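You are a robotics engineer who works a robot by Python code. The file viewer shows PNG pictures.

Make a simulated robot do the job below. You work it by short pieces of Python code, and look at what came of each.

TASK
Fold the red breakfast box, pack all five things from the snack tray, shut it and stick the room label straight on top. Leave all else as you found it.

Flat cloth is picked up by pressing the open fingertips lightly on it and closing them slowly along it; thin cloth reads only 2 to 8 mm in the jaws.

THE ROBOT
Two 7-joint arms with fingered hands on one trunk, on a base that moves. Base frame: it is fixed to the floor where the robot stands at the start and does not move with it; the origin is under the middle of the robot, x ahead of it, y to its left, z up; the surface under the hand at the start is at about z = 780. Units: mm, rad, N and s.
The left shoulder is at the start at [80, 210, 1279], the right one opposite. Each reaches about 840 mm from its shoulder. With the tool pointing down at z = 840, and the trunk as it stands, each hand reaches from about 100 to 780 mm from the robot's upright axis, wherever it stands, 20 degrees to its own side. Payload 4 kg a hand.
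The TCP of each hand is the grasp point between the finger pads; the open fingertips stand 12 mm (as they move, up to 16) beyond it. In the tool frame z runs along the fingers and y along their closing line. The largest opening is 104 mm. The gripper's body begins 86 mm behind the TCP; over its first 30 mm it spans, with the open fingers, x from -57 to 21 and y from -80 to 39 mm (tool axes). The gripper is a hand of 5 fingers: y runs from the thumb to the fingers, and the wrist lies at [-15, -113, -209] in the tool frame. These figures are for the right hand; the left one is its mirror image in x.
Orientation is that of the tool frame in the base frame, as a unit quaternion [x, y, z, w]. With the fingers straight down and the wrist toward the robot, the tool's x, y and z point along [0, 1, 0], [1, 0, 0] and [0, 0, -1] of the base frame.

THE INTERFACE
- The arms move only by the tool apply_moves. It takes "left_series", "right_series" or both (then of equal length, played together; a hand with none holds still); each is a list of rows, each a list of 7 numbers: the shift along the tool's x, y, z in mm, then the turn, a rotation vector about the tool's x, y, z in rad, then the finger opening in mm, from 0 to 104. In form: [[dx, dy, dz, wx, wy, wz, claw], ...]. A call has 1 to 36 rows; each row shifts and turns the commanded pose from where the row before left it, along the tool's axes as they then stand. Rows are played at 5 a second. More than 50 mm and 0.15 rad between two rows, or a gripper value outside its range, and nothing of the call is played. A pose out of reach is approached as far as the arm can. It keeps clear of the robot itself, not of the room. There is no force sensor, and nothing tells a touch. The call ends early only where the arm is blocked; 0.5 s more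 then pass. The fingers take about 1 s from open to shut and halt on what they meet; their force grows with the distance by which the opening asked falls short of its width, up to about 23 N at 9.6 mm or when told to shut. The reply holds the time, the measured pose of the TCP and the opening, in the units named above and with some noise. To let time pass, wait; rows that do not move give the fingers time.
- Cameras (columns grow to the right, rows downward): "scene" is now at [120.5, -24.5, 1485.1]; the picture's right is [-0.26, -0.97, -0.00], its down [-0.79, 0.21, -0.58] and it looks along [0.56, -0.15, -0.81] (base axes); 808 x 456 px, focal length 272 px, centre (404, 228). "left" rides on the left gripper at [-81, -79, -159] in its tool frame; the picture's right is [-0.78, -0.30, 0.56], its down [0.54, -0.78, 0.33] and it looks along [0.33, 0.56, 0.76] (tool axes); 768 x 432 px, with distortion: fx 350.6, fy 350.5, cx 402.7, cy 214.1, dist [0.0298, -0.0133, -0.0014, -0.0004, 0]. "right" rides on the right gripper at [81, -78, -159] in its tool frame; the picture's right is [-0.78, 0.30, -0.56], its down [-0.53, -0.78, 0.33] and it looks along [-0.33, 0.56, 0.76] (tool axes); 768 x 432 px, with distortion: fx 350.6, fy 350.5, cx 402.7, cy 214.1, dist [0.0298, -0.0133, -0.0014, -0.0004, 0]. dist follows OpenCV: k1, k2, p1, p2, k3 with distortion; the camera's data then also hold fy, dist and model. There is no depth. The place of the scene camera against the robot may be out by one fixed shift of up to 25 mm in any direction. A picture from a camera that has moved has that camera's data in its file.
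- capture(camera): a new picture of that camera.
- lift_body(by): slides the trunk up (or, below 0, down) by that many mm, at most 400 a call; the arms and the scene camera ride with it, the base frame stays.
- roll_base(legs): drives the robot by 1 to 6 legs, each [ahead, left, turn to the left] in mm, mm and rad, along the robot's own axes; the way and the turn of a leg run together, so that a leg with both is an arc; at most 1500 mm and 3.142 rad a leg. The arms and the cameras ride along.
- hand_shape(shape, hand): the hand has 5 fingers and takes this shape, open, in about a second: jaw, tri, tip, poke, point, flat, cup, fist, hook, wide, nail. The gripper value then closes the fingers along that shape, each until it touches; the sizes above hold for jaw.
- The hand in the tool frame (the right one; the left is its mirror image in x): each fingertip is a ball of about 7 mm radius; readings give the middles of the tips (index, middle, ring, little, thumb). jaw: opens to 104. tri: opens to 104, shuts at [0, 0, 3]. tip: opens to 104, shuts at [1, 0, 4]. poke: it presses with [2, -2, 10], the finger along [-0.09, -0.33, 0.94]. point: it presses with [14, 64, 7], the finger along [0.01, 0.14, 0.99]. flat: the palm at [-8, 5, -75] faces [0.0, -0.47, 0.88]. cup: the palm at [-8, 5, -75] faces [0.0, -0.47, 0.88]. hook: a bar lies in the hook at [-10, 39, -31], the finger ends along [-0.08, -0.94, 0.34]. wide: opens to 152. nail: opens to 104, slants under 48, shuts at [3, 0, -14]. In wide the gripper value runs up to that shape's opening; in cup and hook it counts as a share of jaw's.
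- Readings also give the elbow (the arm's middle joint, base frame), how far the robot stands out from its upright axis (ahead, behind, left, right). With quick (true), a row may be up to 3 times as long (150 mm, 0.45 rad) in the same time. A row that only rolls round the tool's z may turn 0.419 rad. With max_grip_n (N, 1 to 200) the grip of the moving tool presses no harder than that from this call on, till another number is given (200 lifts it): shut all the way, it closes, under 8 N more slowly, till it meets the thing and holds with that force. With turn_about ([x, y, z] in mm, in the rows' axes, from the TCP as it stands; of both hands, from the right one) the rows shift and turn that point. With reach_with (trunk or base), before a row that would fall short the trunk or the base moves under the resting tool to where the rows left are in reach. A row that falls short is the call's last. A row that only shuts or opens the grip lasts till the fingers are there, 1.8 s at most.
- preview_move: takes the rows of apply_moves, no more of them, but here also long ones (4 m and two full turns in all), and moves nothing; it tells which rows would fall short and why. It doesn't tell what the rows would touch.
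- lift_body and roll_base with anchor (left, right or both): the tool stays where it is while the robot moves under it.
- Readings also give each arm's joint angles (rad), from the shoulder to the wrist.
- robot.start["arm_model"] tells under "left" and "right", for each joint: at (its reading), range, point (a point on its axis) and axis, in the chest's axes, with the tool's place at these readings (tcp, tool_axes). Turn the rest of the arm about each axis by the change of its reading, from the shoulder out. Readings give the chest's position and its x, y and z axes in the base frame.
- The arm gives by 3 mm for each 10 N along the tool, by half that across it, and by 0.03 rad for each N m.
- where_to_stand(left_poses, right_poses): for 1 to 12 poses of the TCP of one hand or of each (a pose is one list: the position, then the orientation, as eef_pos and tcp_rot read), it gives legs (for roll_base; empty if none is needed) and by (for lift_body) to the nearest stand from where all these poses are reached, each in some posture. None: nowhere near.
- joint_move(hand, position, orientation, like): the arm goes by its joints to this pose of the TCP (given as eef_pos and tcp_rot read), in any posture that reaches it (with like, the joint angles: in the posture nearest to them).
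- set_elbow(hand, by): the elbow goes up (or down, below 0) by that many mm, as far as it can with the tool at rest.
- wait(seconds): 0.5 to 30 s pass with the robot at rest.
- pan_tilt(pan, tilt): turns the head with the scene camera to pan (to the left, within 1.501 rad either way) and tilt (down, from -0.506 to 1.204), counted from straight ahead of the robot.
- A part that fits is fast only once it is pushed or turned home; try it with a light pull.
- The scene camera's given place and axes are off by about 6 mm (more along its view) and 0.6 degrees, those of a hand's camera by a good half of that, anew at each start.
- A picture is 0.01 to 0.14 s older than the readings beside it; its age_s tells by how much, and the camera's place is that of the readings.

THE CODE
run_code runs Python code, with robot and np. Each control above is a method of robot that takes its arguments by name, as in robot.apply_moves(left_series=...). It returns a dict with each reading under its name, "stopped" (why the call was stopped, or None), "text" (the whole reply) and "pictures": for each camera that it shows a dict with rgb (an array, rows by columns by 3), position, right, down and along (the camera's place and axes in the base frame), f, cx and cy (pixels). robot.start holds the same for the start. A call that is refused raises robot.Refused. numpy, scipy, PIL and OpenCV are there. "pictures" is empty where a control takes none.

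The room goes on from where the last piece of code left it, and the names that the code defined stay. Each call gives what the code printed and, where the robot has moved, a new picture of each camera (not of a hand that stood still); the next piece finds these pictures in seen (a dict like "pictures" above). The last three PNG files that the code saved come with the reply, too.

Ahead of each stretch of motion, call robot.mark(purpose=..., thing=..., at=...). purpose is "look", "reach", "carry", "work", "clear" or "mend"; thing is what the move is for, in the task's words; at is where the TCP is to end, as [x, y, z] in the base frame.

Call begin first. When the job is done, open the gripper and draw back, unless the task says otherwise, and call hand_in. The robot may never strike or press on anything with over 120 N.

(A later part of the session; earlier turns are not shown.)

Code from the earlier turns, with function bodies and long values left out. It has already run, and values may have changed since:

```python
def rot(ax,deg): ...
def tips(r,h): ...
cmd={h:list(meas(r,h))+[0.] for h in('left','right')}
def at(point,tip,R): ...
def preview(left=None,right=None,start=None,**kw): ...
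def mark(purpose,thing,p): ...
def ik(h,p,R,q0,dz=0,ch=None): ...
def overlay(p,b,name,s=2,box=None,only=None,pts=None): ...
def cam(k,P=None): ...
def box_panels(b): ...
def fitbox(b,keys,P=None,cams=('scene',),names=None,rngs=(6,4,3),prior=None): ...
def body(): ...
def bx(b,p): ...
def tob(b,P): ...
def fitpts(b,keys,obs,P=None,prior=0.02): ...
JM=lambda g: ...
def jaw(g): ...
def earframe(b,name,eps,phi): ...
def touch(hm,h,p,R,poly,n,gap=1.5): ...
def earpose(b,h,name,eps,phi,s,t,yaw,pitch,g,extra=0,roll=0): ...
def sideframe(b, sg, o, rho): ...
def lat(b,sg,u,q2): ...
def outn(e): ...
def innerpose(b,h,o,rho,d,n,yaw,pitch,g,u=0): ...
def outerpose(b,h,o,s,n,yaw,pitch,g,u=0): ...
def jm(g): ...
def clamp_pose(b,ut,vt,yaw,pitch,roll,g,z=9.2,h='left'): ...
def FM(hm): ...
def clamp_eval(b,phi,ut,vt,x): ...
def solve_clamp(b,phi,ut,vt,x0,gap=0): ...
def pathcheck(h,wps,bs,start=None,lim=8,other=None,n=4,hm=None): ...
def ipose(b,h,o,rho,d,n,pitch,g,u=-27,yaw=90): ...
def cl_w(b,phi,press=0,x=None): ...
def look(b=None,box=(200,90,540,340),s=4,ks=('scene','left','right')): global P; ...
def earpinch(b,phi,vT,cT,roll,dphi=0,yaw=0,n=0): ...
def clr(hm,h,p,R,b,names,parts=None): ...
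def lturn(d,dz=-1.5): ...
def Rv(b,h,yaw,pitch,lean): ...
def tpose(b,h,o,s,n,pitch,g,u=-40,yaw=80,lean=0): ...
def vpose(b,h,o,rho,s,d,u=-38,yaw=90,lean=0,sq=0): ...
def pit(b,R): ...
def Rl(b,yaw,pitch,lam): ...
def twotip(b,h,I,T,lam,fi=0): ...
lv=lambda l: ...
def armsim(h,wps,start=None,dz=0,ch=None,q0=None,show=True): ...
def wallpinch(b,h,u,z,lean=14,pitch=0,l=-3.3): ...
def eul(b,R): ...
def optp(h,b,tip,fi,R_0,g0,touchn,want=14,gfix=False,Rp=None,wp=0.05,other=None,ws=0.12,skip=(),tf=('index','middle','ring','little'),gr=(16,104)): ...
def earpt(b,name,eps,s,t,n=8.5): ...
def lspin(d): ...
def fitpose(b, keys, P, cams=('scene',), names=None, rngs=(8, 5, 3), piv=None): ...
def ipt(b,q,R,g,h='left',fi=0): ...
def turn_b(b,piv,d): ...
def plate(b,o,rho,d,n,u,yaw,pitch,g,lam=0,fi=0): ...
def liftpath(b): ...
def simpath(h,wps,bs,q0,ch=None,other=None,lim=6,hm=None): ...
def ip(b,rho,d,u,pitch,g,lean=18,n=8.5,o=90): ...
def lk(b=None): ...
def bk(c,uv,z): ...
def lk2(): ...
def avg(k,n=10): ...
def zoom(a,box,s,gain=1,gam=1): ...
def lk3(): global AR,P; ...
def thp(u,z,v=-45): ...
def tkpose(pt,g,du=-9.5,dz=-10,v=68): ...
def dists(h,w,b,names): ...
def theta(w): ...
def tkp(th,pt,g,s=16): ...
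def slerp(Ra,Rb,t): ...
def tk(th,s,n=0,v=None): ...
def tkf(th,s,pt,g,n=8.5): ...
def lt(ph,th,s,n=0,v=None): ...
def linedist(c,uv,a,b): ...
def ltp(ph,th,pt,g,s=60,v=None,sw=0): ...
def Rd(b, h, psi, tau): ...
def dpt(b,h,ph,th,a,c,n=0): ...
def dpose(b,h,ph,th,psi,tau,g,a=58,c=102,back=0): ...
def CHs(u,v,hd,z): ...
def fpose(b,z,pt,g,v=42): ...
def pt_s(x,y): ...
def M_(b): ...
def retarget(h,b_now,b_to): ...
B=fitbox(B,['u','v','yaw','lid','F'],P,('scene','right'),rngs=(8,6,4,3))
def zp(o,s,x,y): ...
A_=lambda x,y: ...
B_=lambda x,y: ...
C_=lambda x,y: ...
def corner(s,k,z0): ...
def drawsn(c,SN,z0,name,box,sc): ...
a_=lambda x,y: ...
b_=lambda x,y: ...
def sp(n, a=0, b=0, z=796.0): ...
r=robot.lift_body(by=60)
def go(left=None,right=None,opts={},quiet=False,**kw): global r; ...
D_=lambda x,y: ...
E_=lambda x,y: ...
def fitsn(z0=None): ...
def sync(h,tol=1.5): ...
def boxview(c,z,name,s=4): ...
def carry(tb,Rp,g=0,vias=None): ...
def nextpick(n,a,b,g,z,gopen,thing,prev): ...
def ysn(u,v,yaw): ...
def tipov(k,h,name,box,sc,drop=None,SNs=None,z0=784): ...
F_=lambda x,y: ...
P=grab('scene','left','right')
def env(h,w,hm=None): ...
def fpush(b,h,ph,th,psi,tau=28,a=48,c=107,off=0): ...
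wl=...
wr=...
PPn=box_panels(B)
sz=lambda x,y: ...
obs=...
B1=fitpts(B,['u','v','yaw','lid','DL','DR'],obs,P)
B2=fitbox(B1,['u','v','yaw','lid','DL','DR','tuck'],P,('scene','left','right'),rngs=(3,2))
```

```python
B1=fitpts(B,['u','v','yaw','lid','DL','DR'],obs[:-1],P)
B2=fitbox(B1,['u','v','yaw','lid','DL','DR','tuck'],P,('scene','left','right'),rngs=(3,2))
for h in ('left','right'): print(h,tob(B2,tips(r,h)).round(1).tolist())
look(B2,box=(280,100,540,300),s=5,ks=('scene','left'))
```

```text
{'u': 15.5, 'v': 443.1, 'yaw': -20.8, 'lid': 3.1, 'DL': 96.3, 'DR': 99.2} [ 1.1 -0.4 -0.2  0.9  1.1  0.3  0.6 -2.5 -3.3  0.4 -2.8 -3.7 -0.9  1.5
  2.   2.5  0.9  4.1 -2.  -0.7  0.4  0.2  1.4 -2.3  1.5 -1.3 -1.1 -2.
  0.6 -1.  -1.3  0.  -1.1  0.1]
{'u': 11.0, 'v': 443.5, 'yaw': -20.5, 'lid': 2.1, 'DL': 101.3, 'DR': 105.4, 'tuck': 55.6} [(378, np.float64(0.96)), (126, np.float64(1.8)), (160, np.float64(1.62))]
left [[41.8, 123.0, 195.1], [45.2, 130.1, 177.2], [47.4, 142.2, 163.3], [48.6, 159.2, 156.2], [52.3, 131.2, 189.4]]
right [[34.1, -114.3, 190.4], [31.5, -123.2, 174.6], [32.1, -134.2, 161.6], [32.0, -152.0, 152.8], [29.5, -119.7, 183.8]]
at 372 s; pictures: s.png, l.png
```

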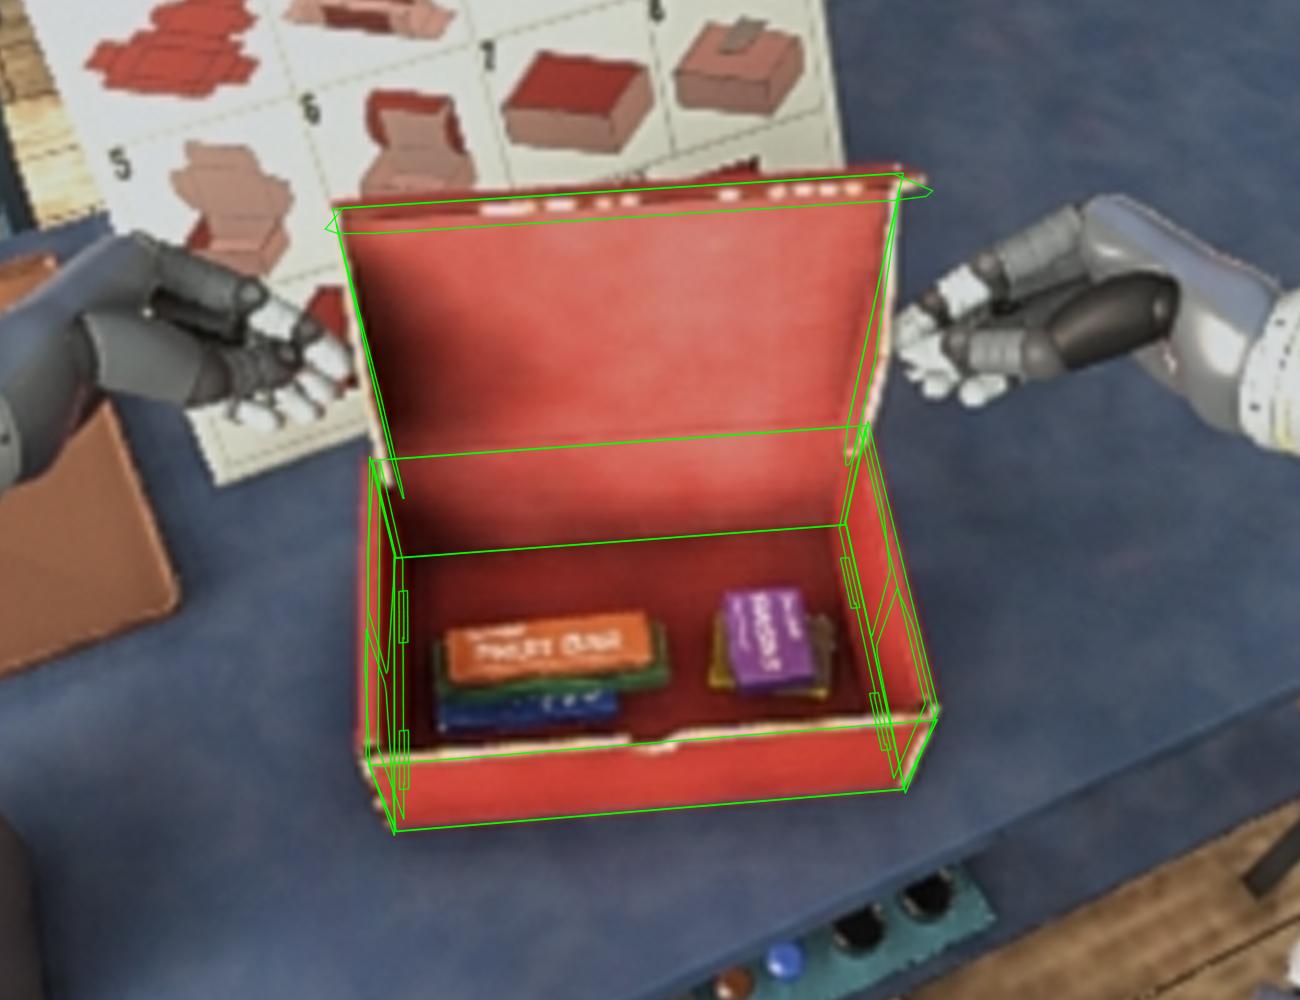

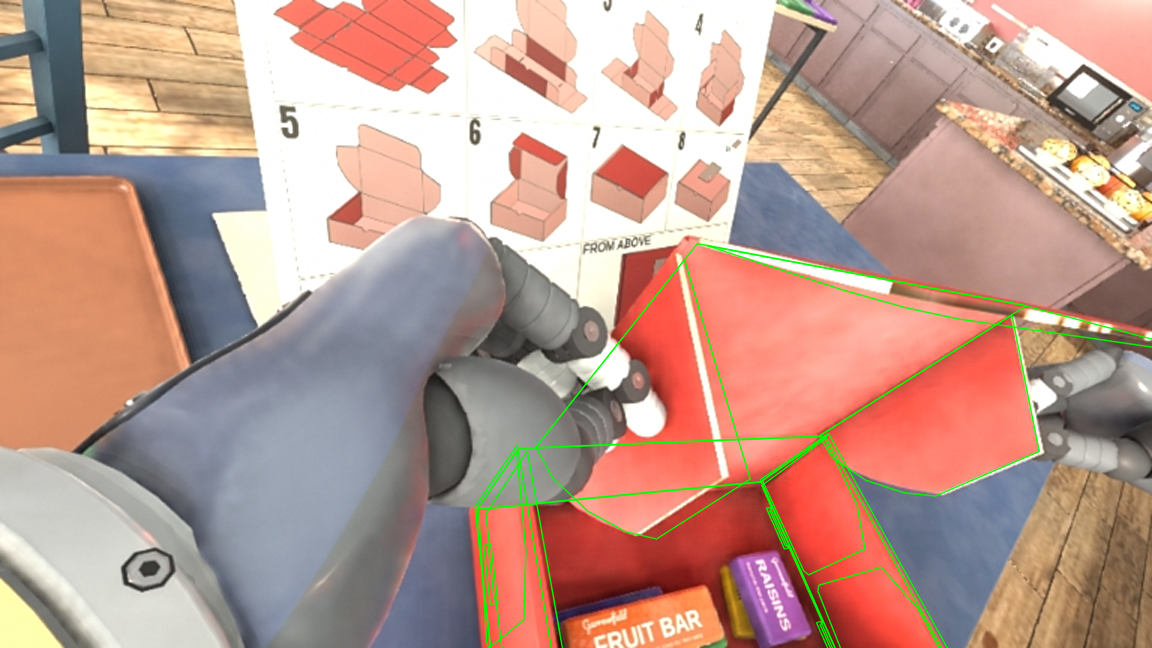

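```python
B=dict(B1,u=14.3,tuck=57,lid=2.8)
def about(b,P,d):  # turn a point about the lid's hinge by d degrees toward shut
    q=tob(b,P)-[82,0,82];return bx(b,rot('y',-d)@q+[82,0,82])
print(tob(B,about(B,bx(B,(82,0,182)),30)))
ws={}
for h in ('left','right'):
    t=tips(r,h)[0];p,R,g=cmd[h]
    ws[h]=[(p+about(B,t,d)-t,R,0,12) for d in np.linspace(0,46,7)[1:]]
    print(h,tob(B,t).round(),tob(B,ws[h][-1][0]).round(),dists(h,ws[h][-1],dict(B,lid=48.8),[h[0].upper(),'tuck']))
mark('work','box lid',ws['left'][-1][0])
go(ws['left'],ws['right'])
B.update(lid=48)
look(B,box=(280,100,540,300),s=5)
```

```text
[ 3.2000000e+01 -4.0684054e-14  1.6860254e+02]
left [ 38. 122. 195.] [-31. 127. 121.] {'L': ('ring10', np.float64(12.5)), 'tuck': ('thenar3', np.float64(48.3))}
right [  31. -115.  190.] [ -34. -121.  118.] {'R': ('ring10', np.float64(5.9)), 'tuck': ('thenar3', np.float64(41.9))}
rows 9
t 374.5 stopped None
left tcp [ 32.2 572.6 901.2] err [ 1.6 -0.4 -1.2] roterr [-0.1  0.1 -0. ] gap 0.2 q [0.717, -0.044, -0.344, 1.878, 1.042, -1.267, 0.127] elbow [-301.  809.  889.]
   tips [[30.1, 569.4, 905.3], [34.3, 575.1, 888.9], [40.0, 584.4, 877.2], [47.1, 599.8, 869.9], [41.5, 573.5, 901.2]]
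   tool [[-5.3, -1.1, 1.3], [12.3, 1.2, 3.1], [27.6, 3.8, -0.8], [41.9, 5.9, -12.4], [1.7, 8.5, -3.3]]
right tcp [-60.5 343.7 898.6] err [-0.1  1.4 -0.5] roterr [-0.1  0.2  0.2] gap 0.1 q [-0.073, 0.075, 0.454, 1.765, 1.059, -1.351, 0.077] elbow [-441.  437.  885.]
   tips [[-54.4, 348.2, 903.4], [-60.0, 340.8, 887.6], [-63.3, 330.3, 874.6], [-69.6, 313.6, 865.8], [-59.9, 343.7, 897.0]]
   tool [[7.4, 3.3, 3.7], [-10.8, 1.8, 3.1], [-27.4, 3.8, -0.3], [-43.5, 6.0, -11.8], [-1.3, 0.5, 1.0]]
at 374 s; pictures: scene, right, left, s.png, l.png, r.png
```

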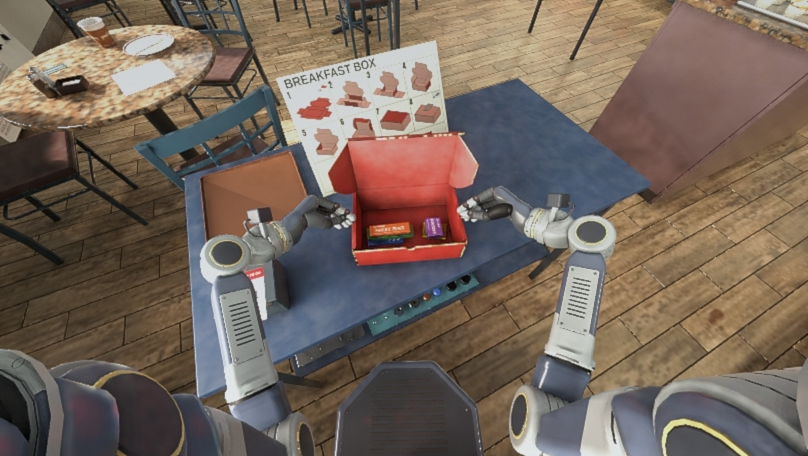

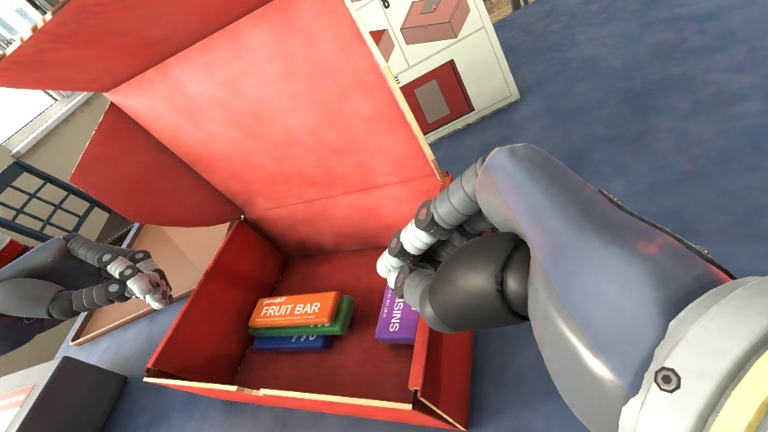

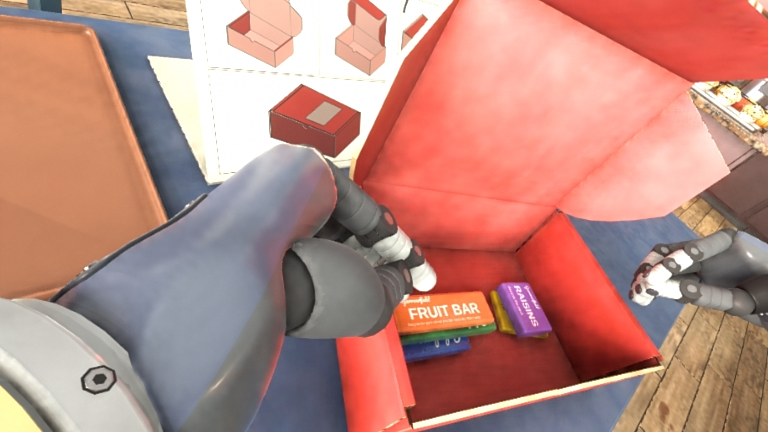

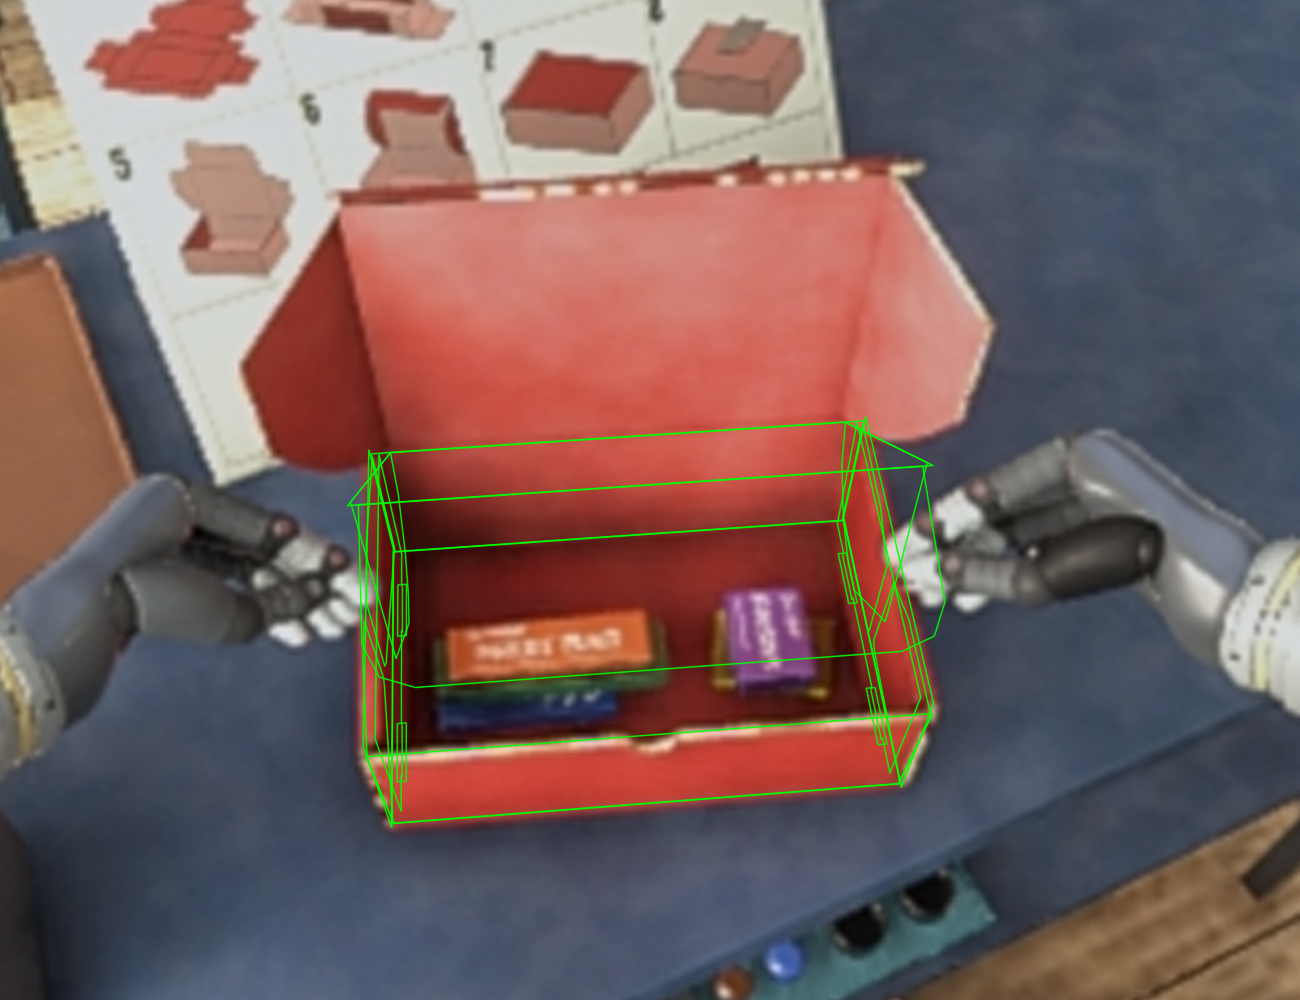

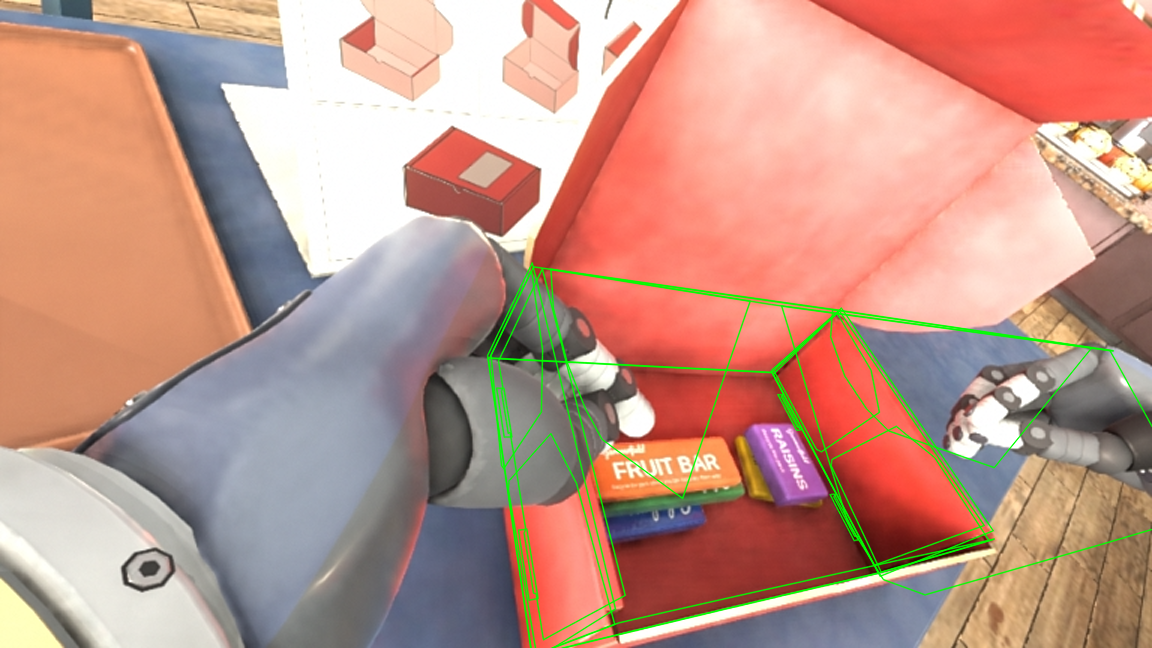

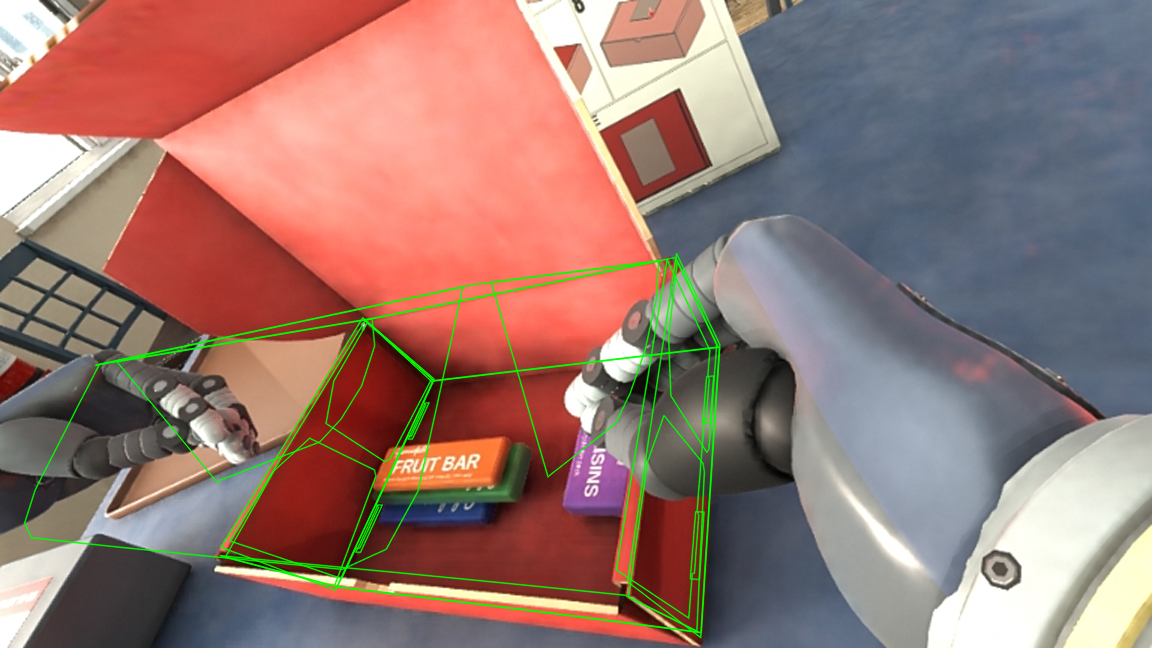

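```python
B.update(lid=0.5,DL=56,DR=65,tuck=57)
B=fitbox(B,['u','v','yaw','lid','DL','DR','tuck'],P,('scene','left','right'),rngs=(4,3,2))
def lidR(b,ph): return rot('z',b['yaw'])@rot('y',-ph)   # columns: n (outer normal), v, c
def lp(b,ph,n,v,c): return bx(b,(82,0,81.9))+lidR(b,ph)@np.array([n,v,c],float)
def vgrip(b,h,ph,c=116,dn=0,dv=0,tau=45,g=55,vin=34,al=None,phR=None):
    sg=1 if h=='left' else -1
    al=np.radians(30 if al is None else al);t=np.radians(tau)
    y=np.array([np.cos(al),-sg*np.sin(al),0]);z=np.array([-np.sin(al)*np.cos(t),-sg*np.cos(al)*np.cos(t),-np.sin(t)])
    R=lidR(b,ph if phR is None else phR)@np.c_[np.cross(y,z),y,z];ti=jaw(g)[0]*[-sg,1,1]
    return at(lp(b,ph,1.2+7.8+dn,sg*(114.3-vin+dv),c),ti,R),R,g
def tl(b,ph,h,w):
    t=jaw(w[2])*[-1 if h=='left' else 1,1,1];return ((w[0]+t@w[1].T-bx(b,(82,0,81.9)))@lidR(b,ph)).round(1).tolist()
for h in ('left','right'):
    q=np.array(r[h+'_joint angles']);D='D'+h[0].upper()
    for ph,th,dn,dv in((0,B[D],8,55),(0,B[D],8,38),(0,80,5,14),(0,96,0,0),(26,96,0,0),(52,96,0,0)):
        w=vgrip(B,h,ph,116,dn,dv);b=dict(B,lid=ph,**{D:th});q,e,J=ik(h,w[0],w[1],q)
        print(h,ph,th,{k:(v[0],float(v[1])) for k,v in dists(h,w,b,[D,'lid','tuck',h[0].upper()]).items()},env(h,w),'ik',round(e,1),q.round(2),J[3].round(),J[5].round())
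    print(tl(B,52,h,w))
```

```text
{'u': 11.6, 'v': 446.0, 'yaw': -20.2, 'lid': 0.1, 'DL': 53.3, 'DR': 64.6, 'tuck': 56.0} [(387, np.float64(0.95)), (203, np.float64(2.09)), (207, np.float64(1.37))]
left 0 53.3 {'DL': ('thumb5', 14.4), 'lid': ('index10', 18.2), 'tuck': ('index8', 42.3), 'L': ('ring10', 94.9)} [60, 198] ik 0.0 [ 0.54  0.81 -0.37  1.25  1.23 -1.64 -0.05] [-67. 839. 969.] [ 184.  758. 1115.]
left 0 53.3 {'DL': ('thumb5', 0.8), 'lid': ('index10', 8.2), 'tuck': ('index8', 34.7), 'L': ('ring10', 90.8)} [66, 208] ik 0.0 [ 0.51  0.8  -0.38  1.27  1.22 -1.62 -0.02] [-68. 833. 967.] [ 178.  742. 1115.]
left 0 80 {'DL': ('thumb5', 2.5), 'lid': ('index10', 4.7), 'tuck': ('index2', 28.3), 'L': ('ring10', 89.1)} [76, 220] ik 0.0 [ 0.48  0.79 -0.39  1.31  1.2  -1.58  0.02] [-71. 825. 964.] [ 167.  721. 1115.]
left 0 96 {'DL': ('thumb5', 1.9), 'lid': ('index10', -0.3), 'tuck': ('palm0', 19.3), 'L': ('ring10', 90.1)} [85, 225] ik 0.0 [ 0.46  0.77 -0.4   1.34  1.19 -1.57  0.05] [-75. 822. 960.] [ 157.  709. 1115.]
left 26 96 {'DL': ('thumb5', 1.9), 'lid': ('index10', -0.3), 'tuck': ('palm0', 19.3), 'L': ('thumb5', 69.5)} [140, 159] ik 0.0 [ 0.56  0.38 -0.39  1.75  1.12 -1.39 -0.32] [-177.  829.  903.] [  57.  746. 1073.]
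left 52 96 {'DL': ('thumb5', 1.9), 'lid': ('index10', -0.3), 'tuck': ('palm0', 19.3), 'L': ('thumb5', 20.8)} [177, 75] ik 0.0 [ 0.62 -0.02 -0.32  1.86  1.28 -1.21 -1.05] [-297.  812.  889.] [-16. 773. 989.]
[[9.0, 80.3, 116.0], [14.8, 90.4, 103.6], [22.9, 102.5, 94.7], [33.2, 121.6, 95.2], [-49.1, 119.6, 112.5]]
right 0 64.6 {'DR': ('index10', 18.2), 'lid': ('index10', 18.2), 'tuck': ('index8', 42.3), 'R': ('ring10', 94.9)} [180, 475] ik 0.0 [ 0.2   0.97  0.15  0.93  0.89 -1.84 -0.34] [-259.  292. 1002.] [ -60.   97. 1115.]
right 0 64.6 {'DR': ('index10', 8.2), 'lid': ('index10', 8.2), 'tuck': ('index8', 34.7), 'R': ('ring10', 90.8)} [175, 460] ik 0.0 [ 0.17  0.95  0.15  0.96  0.89 -1.83 -0.31] [-258.  300.  998.] [ -54.  113. 1115.]
right 0 80 {'DR': ('thumb5', 2.5), 'lid': ('index10', 4.7), 'tuck': ('index2', 28.3), 'R': ('ring10', 89.1)} [169, 437] ik 0.0 [ 0.12  0.91  0.14  1.03  0.89 -1.81 -0.26] [-258.  313.  990.] [ -49.  136. 1115.]
right 0 96 {'DR': ('thumb5', 1.9), 'lid': ('index10', -0.3), 'tuck': ('palm0', 19.3), 'R': ('ring10', 90.1)} [169, 423] ik 0.0 [ 0.09  0.89  0.14  1.08  0.89 -1.8  -0.23] [-259.  321.  984.] [ -48.  151. 1115.]
right 26 96 {'DR': ('thumb5', 1.9), 'lid': ('index10', -0.3), 'tuck': ('palm0', 19.3), 'R': ('thumb5', 69.5)} [223, 405] ik 0.0 [ 0.09  0.52  0.21  1.54  1.03 -1.66 -0.54] [-334.  368.  919.] [-148.  188. 1073.]
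right 52 96 {'DR': ('thumb5', 1.9), 'lid': ('index10', -0.3), 'tuck': ('palm0', 19.3), 'R': ('thumb5', 20.8)} [252, 387] ik 0.0 [ 0.08  0.17  0.27  1.67  1.32 -1.43 -1.11] [-419.  419.  890.] [-221.  215.  989.]
[[9.0, -80.3, 116.0], [14.8, -90.4, 103.6], [22.9, -102.5, 94.7], [33.2, -121.6, 95.2], [-49.1, -119.6, 112.5]]
at 374 s; pictures: none, as the robot has not moved
```

```python
ws={}
for h,sg in (('left',1),('right',-1)):
    pre=vgrip(B,h,0,120,10,52);R0_=cmd[h][1];tb=tob(B,cmd[h][0])
    ws[h]=[(bx(B,(tb[0]-4,sg*165,132)),R0_,0),(bx(B,(12,sg*208,172)),slerp(R0_,pre[1],.45),30),(bx(B,(58,sg*190,198)),slerp(R0_,pre[1],.9),55),pre+(20,)]
    print(h,tob(B,pre[0]).round());pathcheck(h,ws[h],[B]*4,lim=15);print([env(h,w) for w in ws[h]])
preview(ws['left'],ws['right']);
overlay(cam('scene',P),B,'s.png',5,box=(280,100,540,300))
```

```text
left [ 74. 155. 200.]
    0 0.25 ['index/DL 7']
    0 0.5 ['index/DL 10']
0 [ 40. 611. 913.] 0 [] ik 0.0 [ 0.79  0.01 -0.28  1.87  1.1  -1.4   0.1 ]
1 [ 95. 637. 953.] 30 [] ik 0.0 [ 0.77  0.44 -0.29  1.61  1.21 -1.62  0.07]
2 [132. 604. 979.] 55 [] ik 0.0 [ 0.63  0.76 -0.34  1.32  1.25 -1.68 -0.04]
3 [135. 566. 981.] 55 ['thumb/DL 14'] ik 0.0 [ 0.54  0.82 -0.37  1.25  1.23 -1.64 -0.04]
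[[154, 63], [108, 129], [64, 173], [61, 203]]
right [  74. -155.  200.]
    0 0.25 ['index/DR 12']
0 [-79. 304. 913.] 0 [] ik 0.0 [ 0.03  0.16  0.51  1.73  1.07 -1.52  0.04]
1 [-49. 247. 953.] 30 [] ik 0.0 [ 0.25  0.62  0.37  1.36  0.94 -1.84 -0.15]
2 [  0. 248. 979.] 55 [] ik 0.0 [ 0.24  0.93  0.22  1.    0.87 -1.9  -0.33]
3 [ 28. 274. 981.] 55 [] ik 0.0 [ 0.18  0.98  0.19  0.93  0.86 -1.85 -0.34]
[[294, 449], [260, 509], [206, 502], [179, 474]]
9 every row is in reach
left fingertips at the last pose, as now bent (base frame): [[798.0, -134.0, 982.0], [810.0, -132.0, 969.0], [823.0, -130.0, 960.0], [841.0, -126.0, 959.0], [810.0, -140.0, 981.0]]
right fingertips at the last pose, as now bent (base frame): [[607.0, -363.0, 983.0], [604.0, -376.0, 971.0], [603.0, -390.0, 961.0], [602.0, -410.0, 959.0], [603.0, -370.0, 980.0]]
at 374 s; pictures: scene, s.png
```

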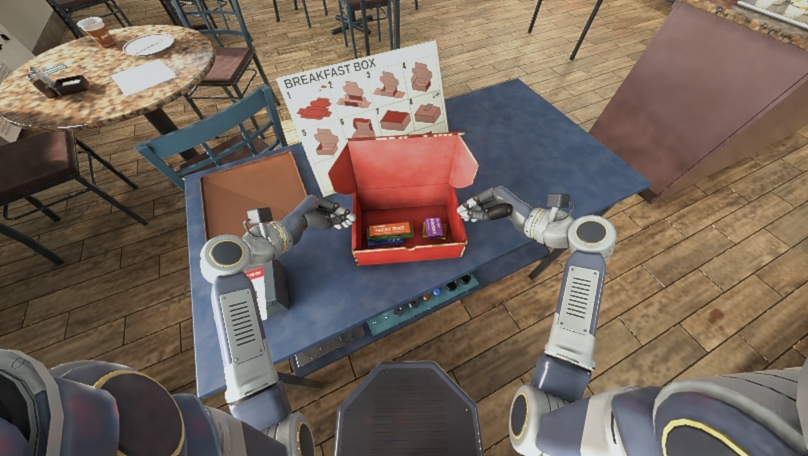

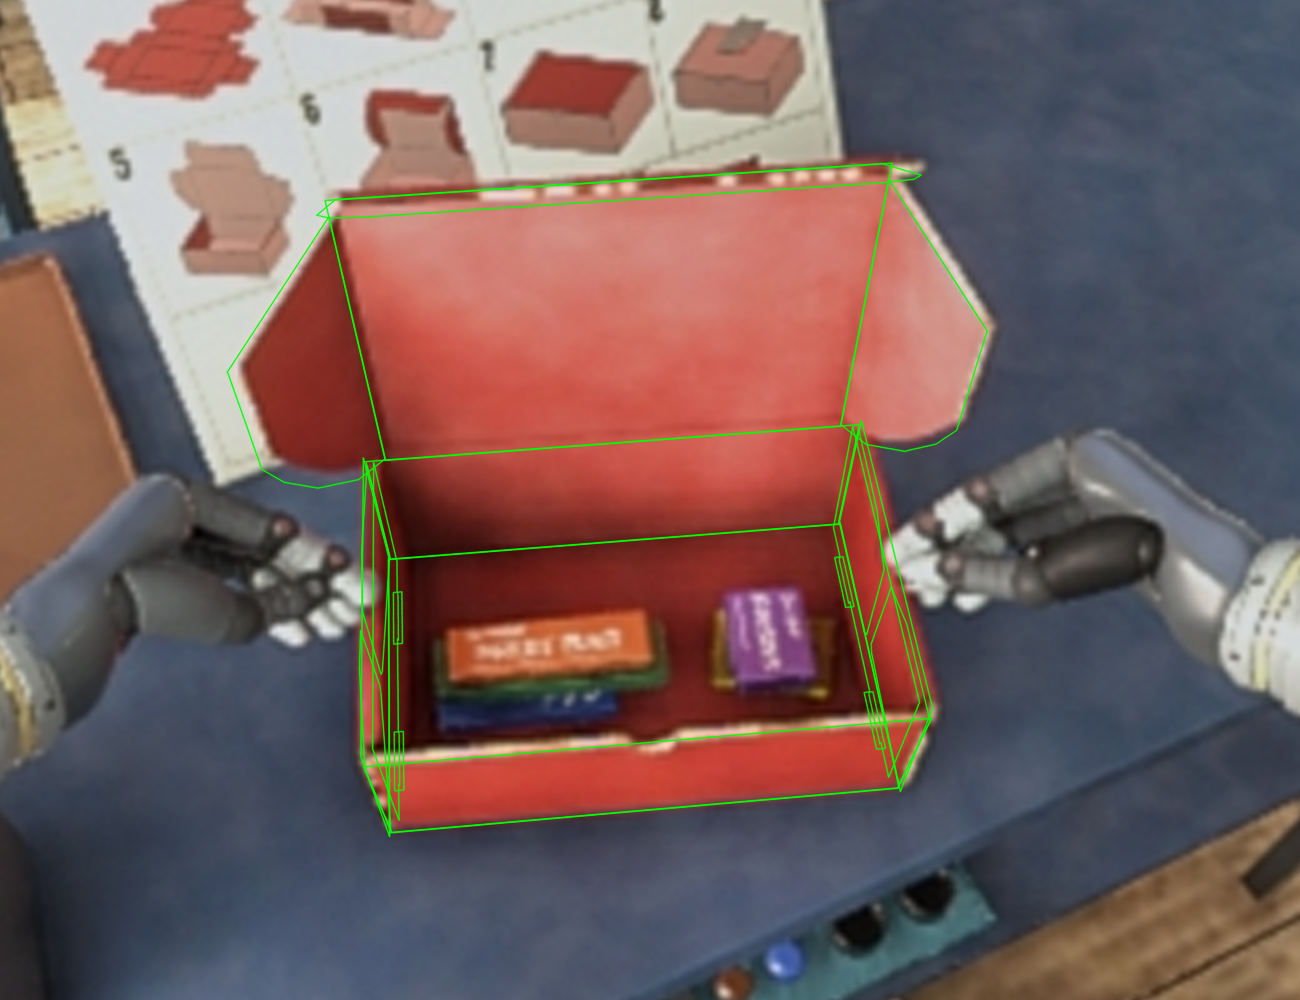

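```python
B.update(u=13,v=444,yaw=-20.9,lid=-0.5,DL=56,DR=65)
ws={}
for h,sg in (('left',1),('right',-1)):
    pre=vgrip(B,h,0,121,10,54);R0_=cmd[h][1];tb=tob(B,cmd[h][0])
    ws[h]=[(bx(B,(tb[0]-14,sg*168,128)),R0_,0),(bx(B,(6,sg*210,170)),slerp(R0_,pre[1],.45),30),(bx(B,(58,sg*192,199)),slerp(R0_,pre[1],.9),55),pre+(20,),vgrip(B,h,0,121,7,26)+(14,),vgrip(B,h,0,121,2,0)+(11,)]
    pathcheck(h,ws[h][:4],[B]*4,lim=10)
mark('mend','box lid and its side flaps',ws['left'][-1][0])
go(ws['left'],ws['right'])
B.update(DL=95,DR=95,lid=1)
for h in ('left','right'): print(h,((tips(r,h)-bx(B,(82,0,81.9)))@lidR(B,0)).round(1).tolist())
look(B,box=(280,100,540,300),s=5)
```

```text
0 [ 32. 616. 909.] 0 [] ik 0.0 [ 0.8  -0.03 -0.26  1.89  1.11 -1.42  0.07]
1 [ 94. 638. 951.] 30 [] ik 0.0 [ 0.76  0.44 -0.28  1.61  1.21 -1.63  0.06]
2 [136. 603. 980.] 55 [] ik 0.0 [ 0.61  0.78 -0.33  1.29  1.25 -1.69 -0.05]
3 [139. 564. 982.] 55 [] ik 0.0 [ 0.52  0.84 -0.36  1.22  1.23 -1.64 -0.06]
0 [-90. 304. 909.] 0 [] ik 0.0 [ 0.04  0.14  0.53  1.74  1.09 -1.53  0.02]
1 [-56. 246. 951.] 30 [] ik 0.0 [ 0.25  0.6   0.38  1.38  0.94 -1.86 -0.15]
2 [ -1. 244. 980.] 55 [] ik 0.0 [ 0.25  0.93  0.23  1.    0.87 -1.9  -0.32]
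3 [ 26. 270. 982.] 55 [] ik 0.0 [ 0.18  0.98  0.19  0.93  0.85 -1.86 -0.34]
rows 13
t 377.5 stopped None
left tcp [114.2 517.5 982. ] err [ 2.2  0.6 -0.4] roterr [ 0.4  0.5 -0.1] gap 58.4 q [0.464, 0.806, -0.429, 1.312, 1.218, -1.566, 0.058] elbow [-66. 826. 969.]
   tips [[130.8, 485.8, 983.7], [140.4, 493.0, 970.4], [151.5, 503.5, 962.1], [167.0, 512.7, 960.5], [90.2, 544.4, 979.0]]
   tool [[-6.4, 35.1, 3.5], [11.5, 35.6, 4.4], [28.1, 34.5, -0.5], [41.8, 37.1, -12.1], [1.2, -36.0, 3.6]]
right tcp [ 39.3 323.5 982. ] err [ 1.1 -0.2 -0.4] roterr [ 0.2 -0.2 -0.2] gap 55.5 q [0.045, 0.895, 0.246, 1.101, 0.822, -1.841, -0.237] elbow [-249.  330.  985.]
   tips [[73.1, 336.0, 983.5], [74.7, 324.1, 971.6], [75.6, 309.6, 961.1], [81.7, 290.5, 960.2], [3.0, 319.5, 978.7]]
   tool [[6.0, 35.3, 4.1], [-10.9, 35.0, 4.0], [-28.5, 33.6, 1.1], [-43.2, 36.7, -12.3], [-1.1, -36.5, 3.4]]
left [[13.2, 81.1, 120.5], [19.5, 91.2, 107.2], [26.1, 105.0, 98.9], [37.3, 119.2, 97.3], [-45.7, 121.3, 115.8]]
right [[12.7, -79.4, 120.3], [18.4, -90.0, 108.4], [24.4, -103.2, 97.9], [37.0, -118.9, 97.0], [-46.9, -119.9, 115.5]]
at 377 s; pictures: scene, right, left, s.png, l.png, r.png
```

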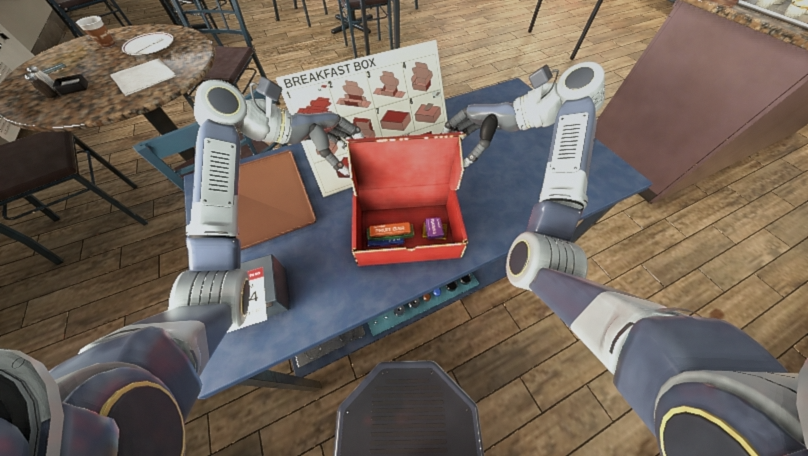

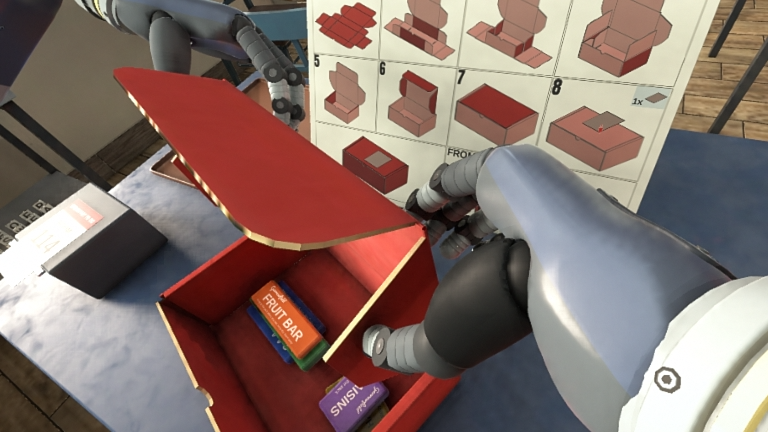

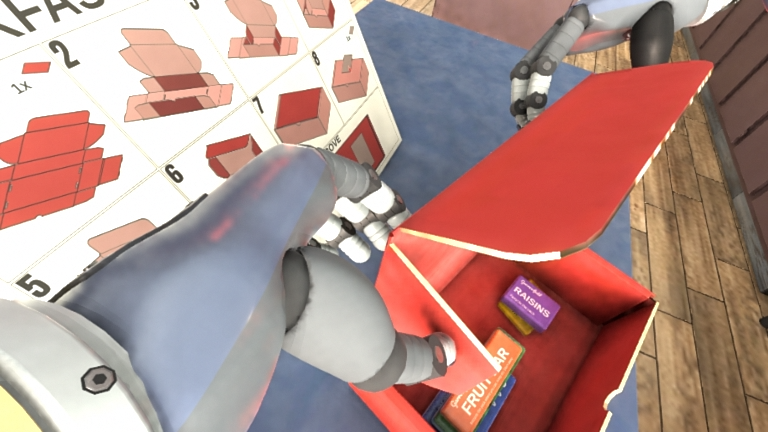

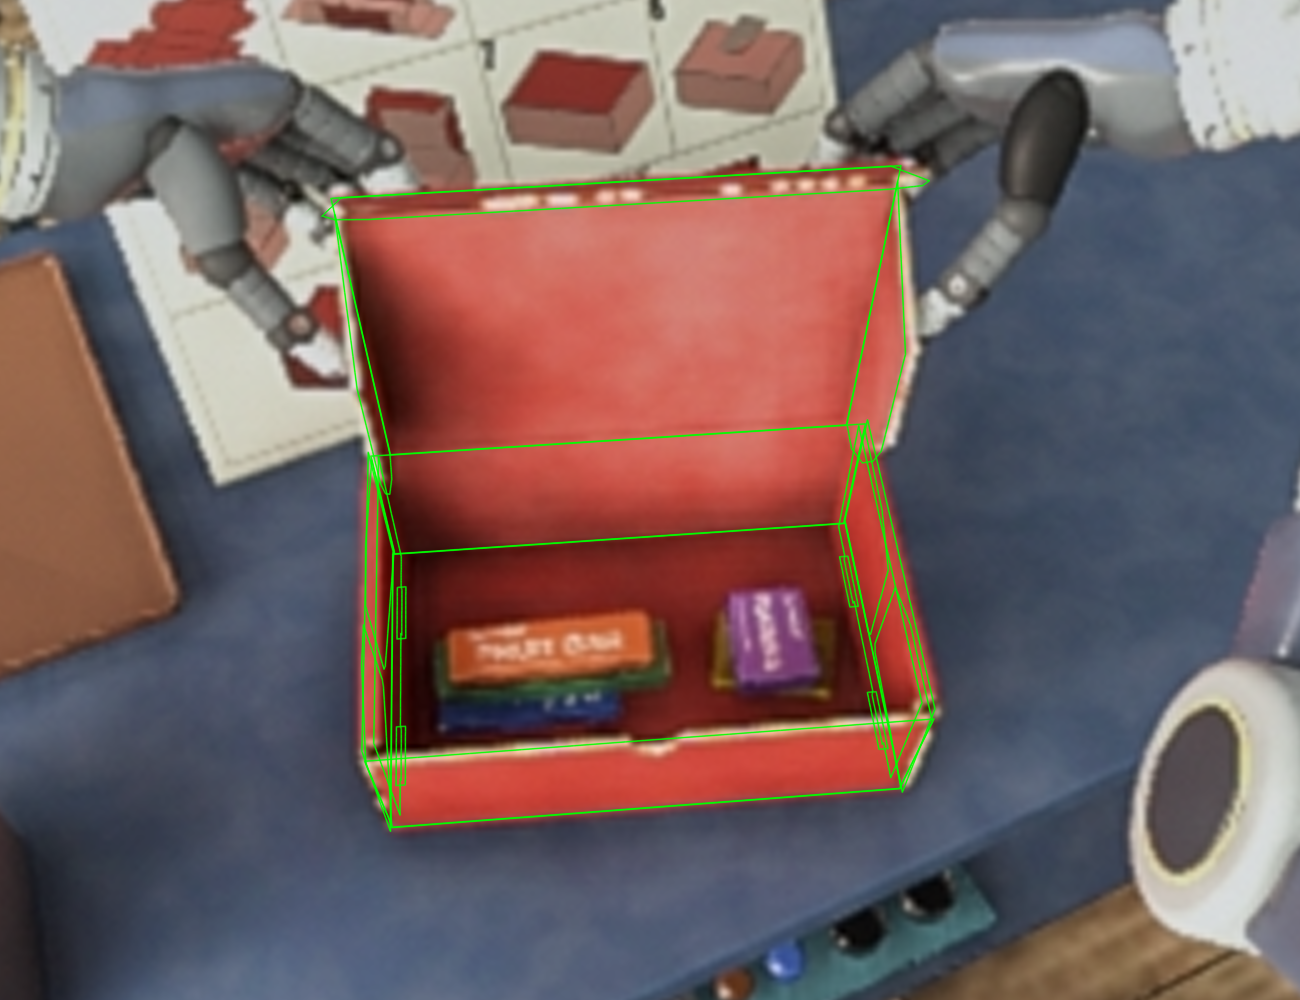

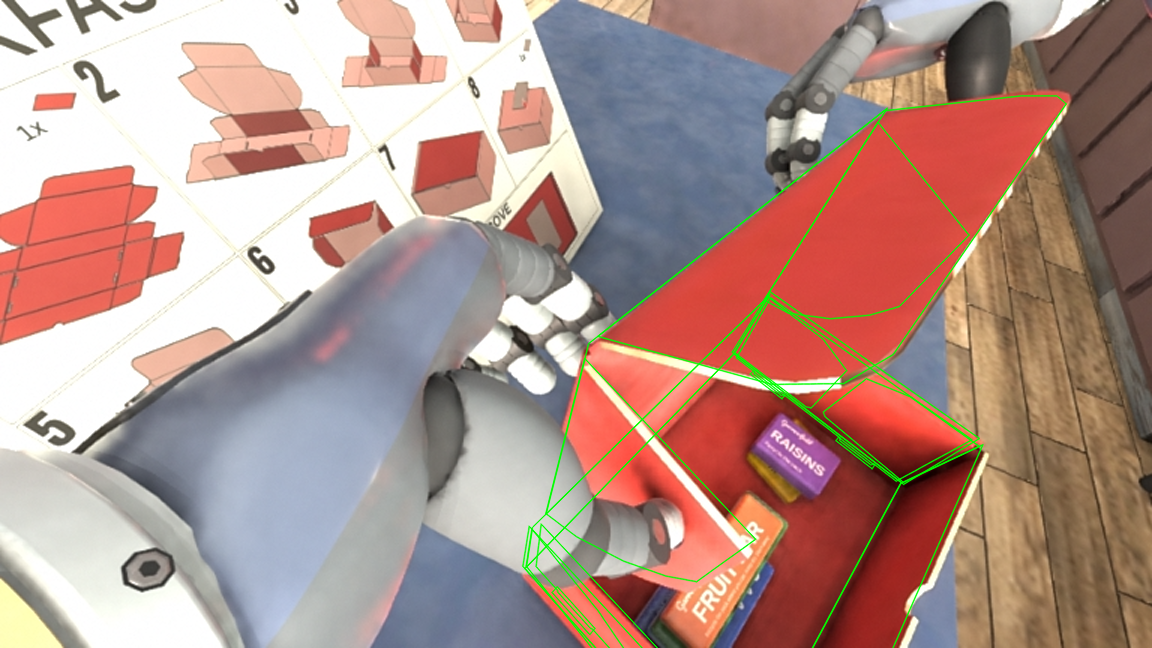

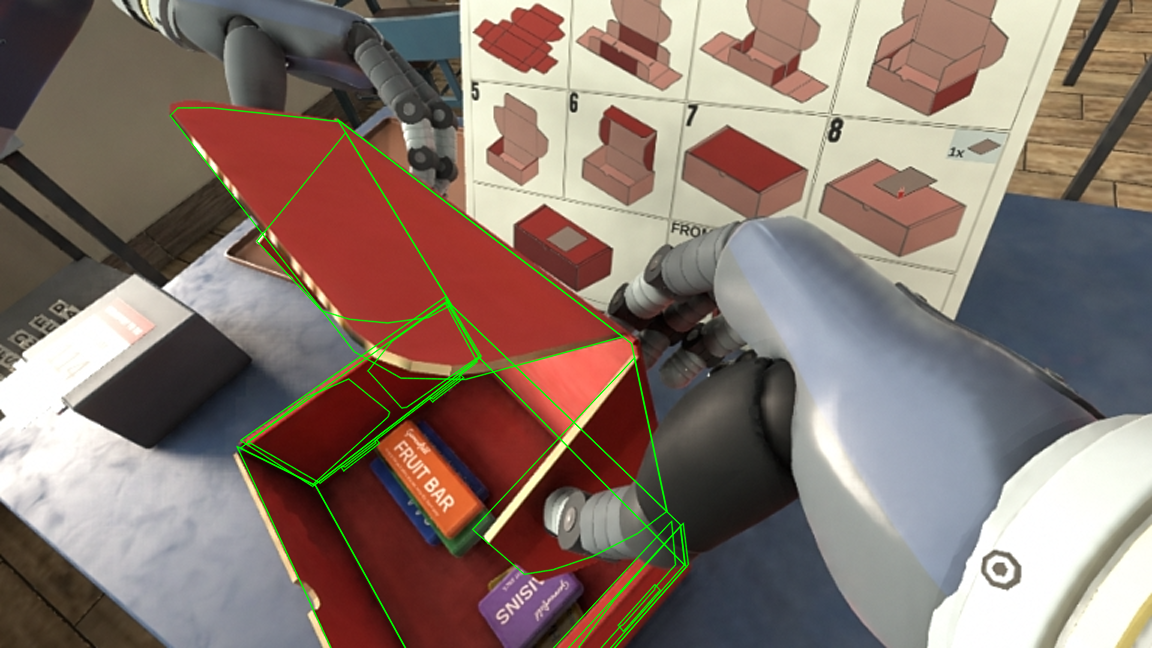

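```python
mark('work','box lid',vgrip(B,'left',52,114,0,-2.5)[0])
ws={h:[vgrip(B,h,ph,c,dn,dv)+(12,) for ph,c,dn,dv in((4,119.5,0,-2),(11,117.5,-1,-2.5),(20,115.5,-1,-2.5),(30,114.5,-1,-2.5))] for h in ('left','right')}
go(ws['left'],ws['right'])
B.update(DL=95,DR=94,lid=30)
look(B,box=(280,100,540,300),s=5)
```

```text
rows 6
t 379.3 stopped None
left tcp [ 59.9 534.4 950.8] err [ 1.9 -0.4 -0.7] roterr [-0.1  0.2  0.4] gap 55.3 q [0.599, 0.332, -0.429, 1.778, 1.129, -1.342, -0.403] elbow [-193.  835.  899.]
   tips [[73.5, 503.5, 966.2], [87.5, 509.7, 957.7], [101.3, 520.3, 953.1], [115.1, 530.4, 956.3], [39.7, 558.5, 933.6]]
   tool [[-6.0, 36.4, 3.8], [11.5, 35.6, 4.4], [28.6, 33.2, -0.6], [42.1, 34.5, -11.5], [-1.0, -35.7, 2.7]]
right tcp [-12.1 346.4 951.6] err [ 1.9 -0.   0.1] roterr [ 0.  -0.3 -0.5] gap 55.5 q [-0.003, 0.457, 0.335, 1.602, 1.025, -1.639, -0.618] elbow [-340.  388.  909.]
   tips [[17.6, 360.3, 966.4], [24.0, 346.5, 959.1], [28.9, 330.3, 953.1], [33.8, 311.6, 958.6], [-42.8, 341.1, 933.0]]
   tool [[6.0, 35.3, 4.1], [-10.9, 35.0, 4.0], [-28.5, 33.6, 1.1], [-43.2, 36.7, -12.3], [-0.3, -36.1, 3.4]]
at 379 s; pictures: scene, right, left, s.png, l.png, r.png
```

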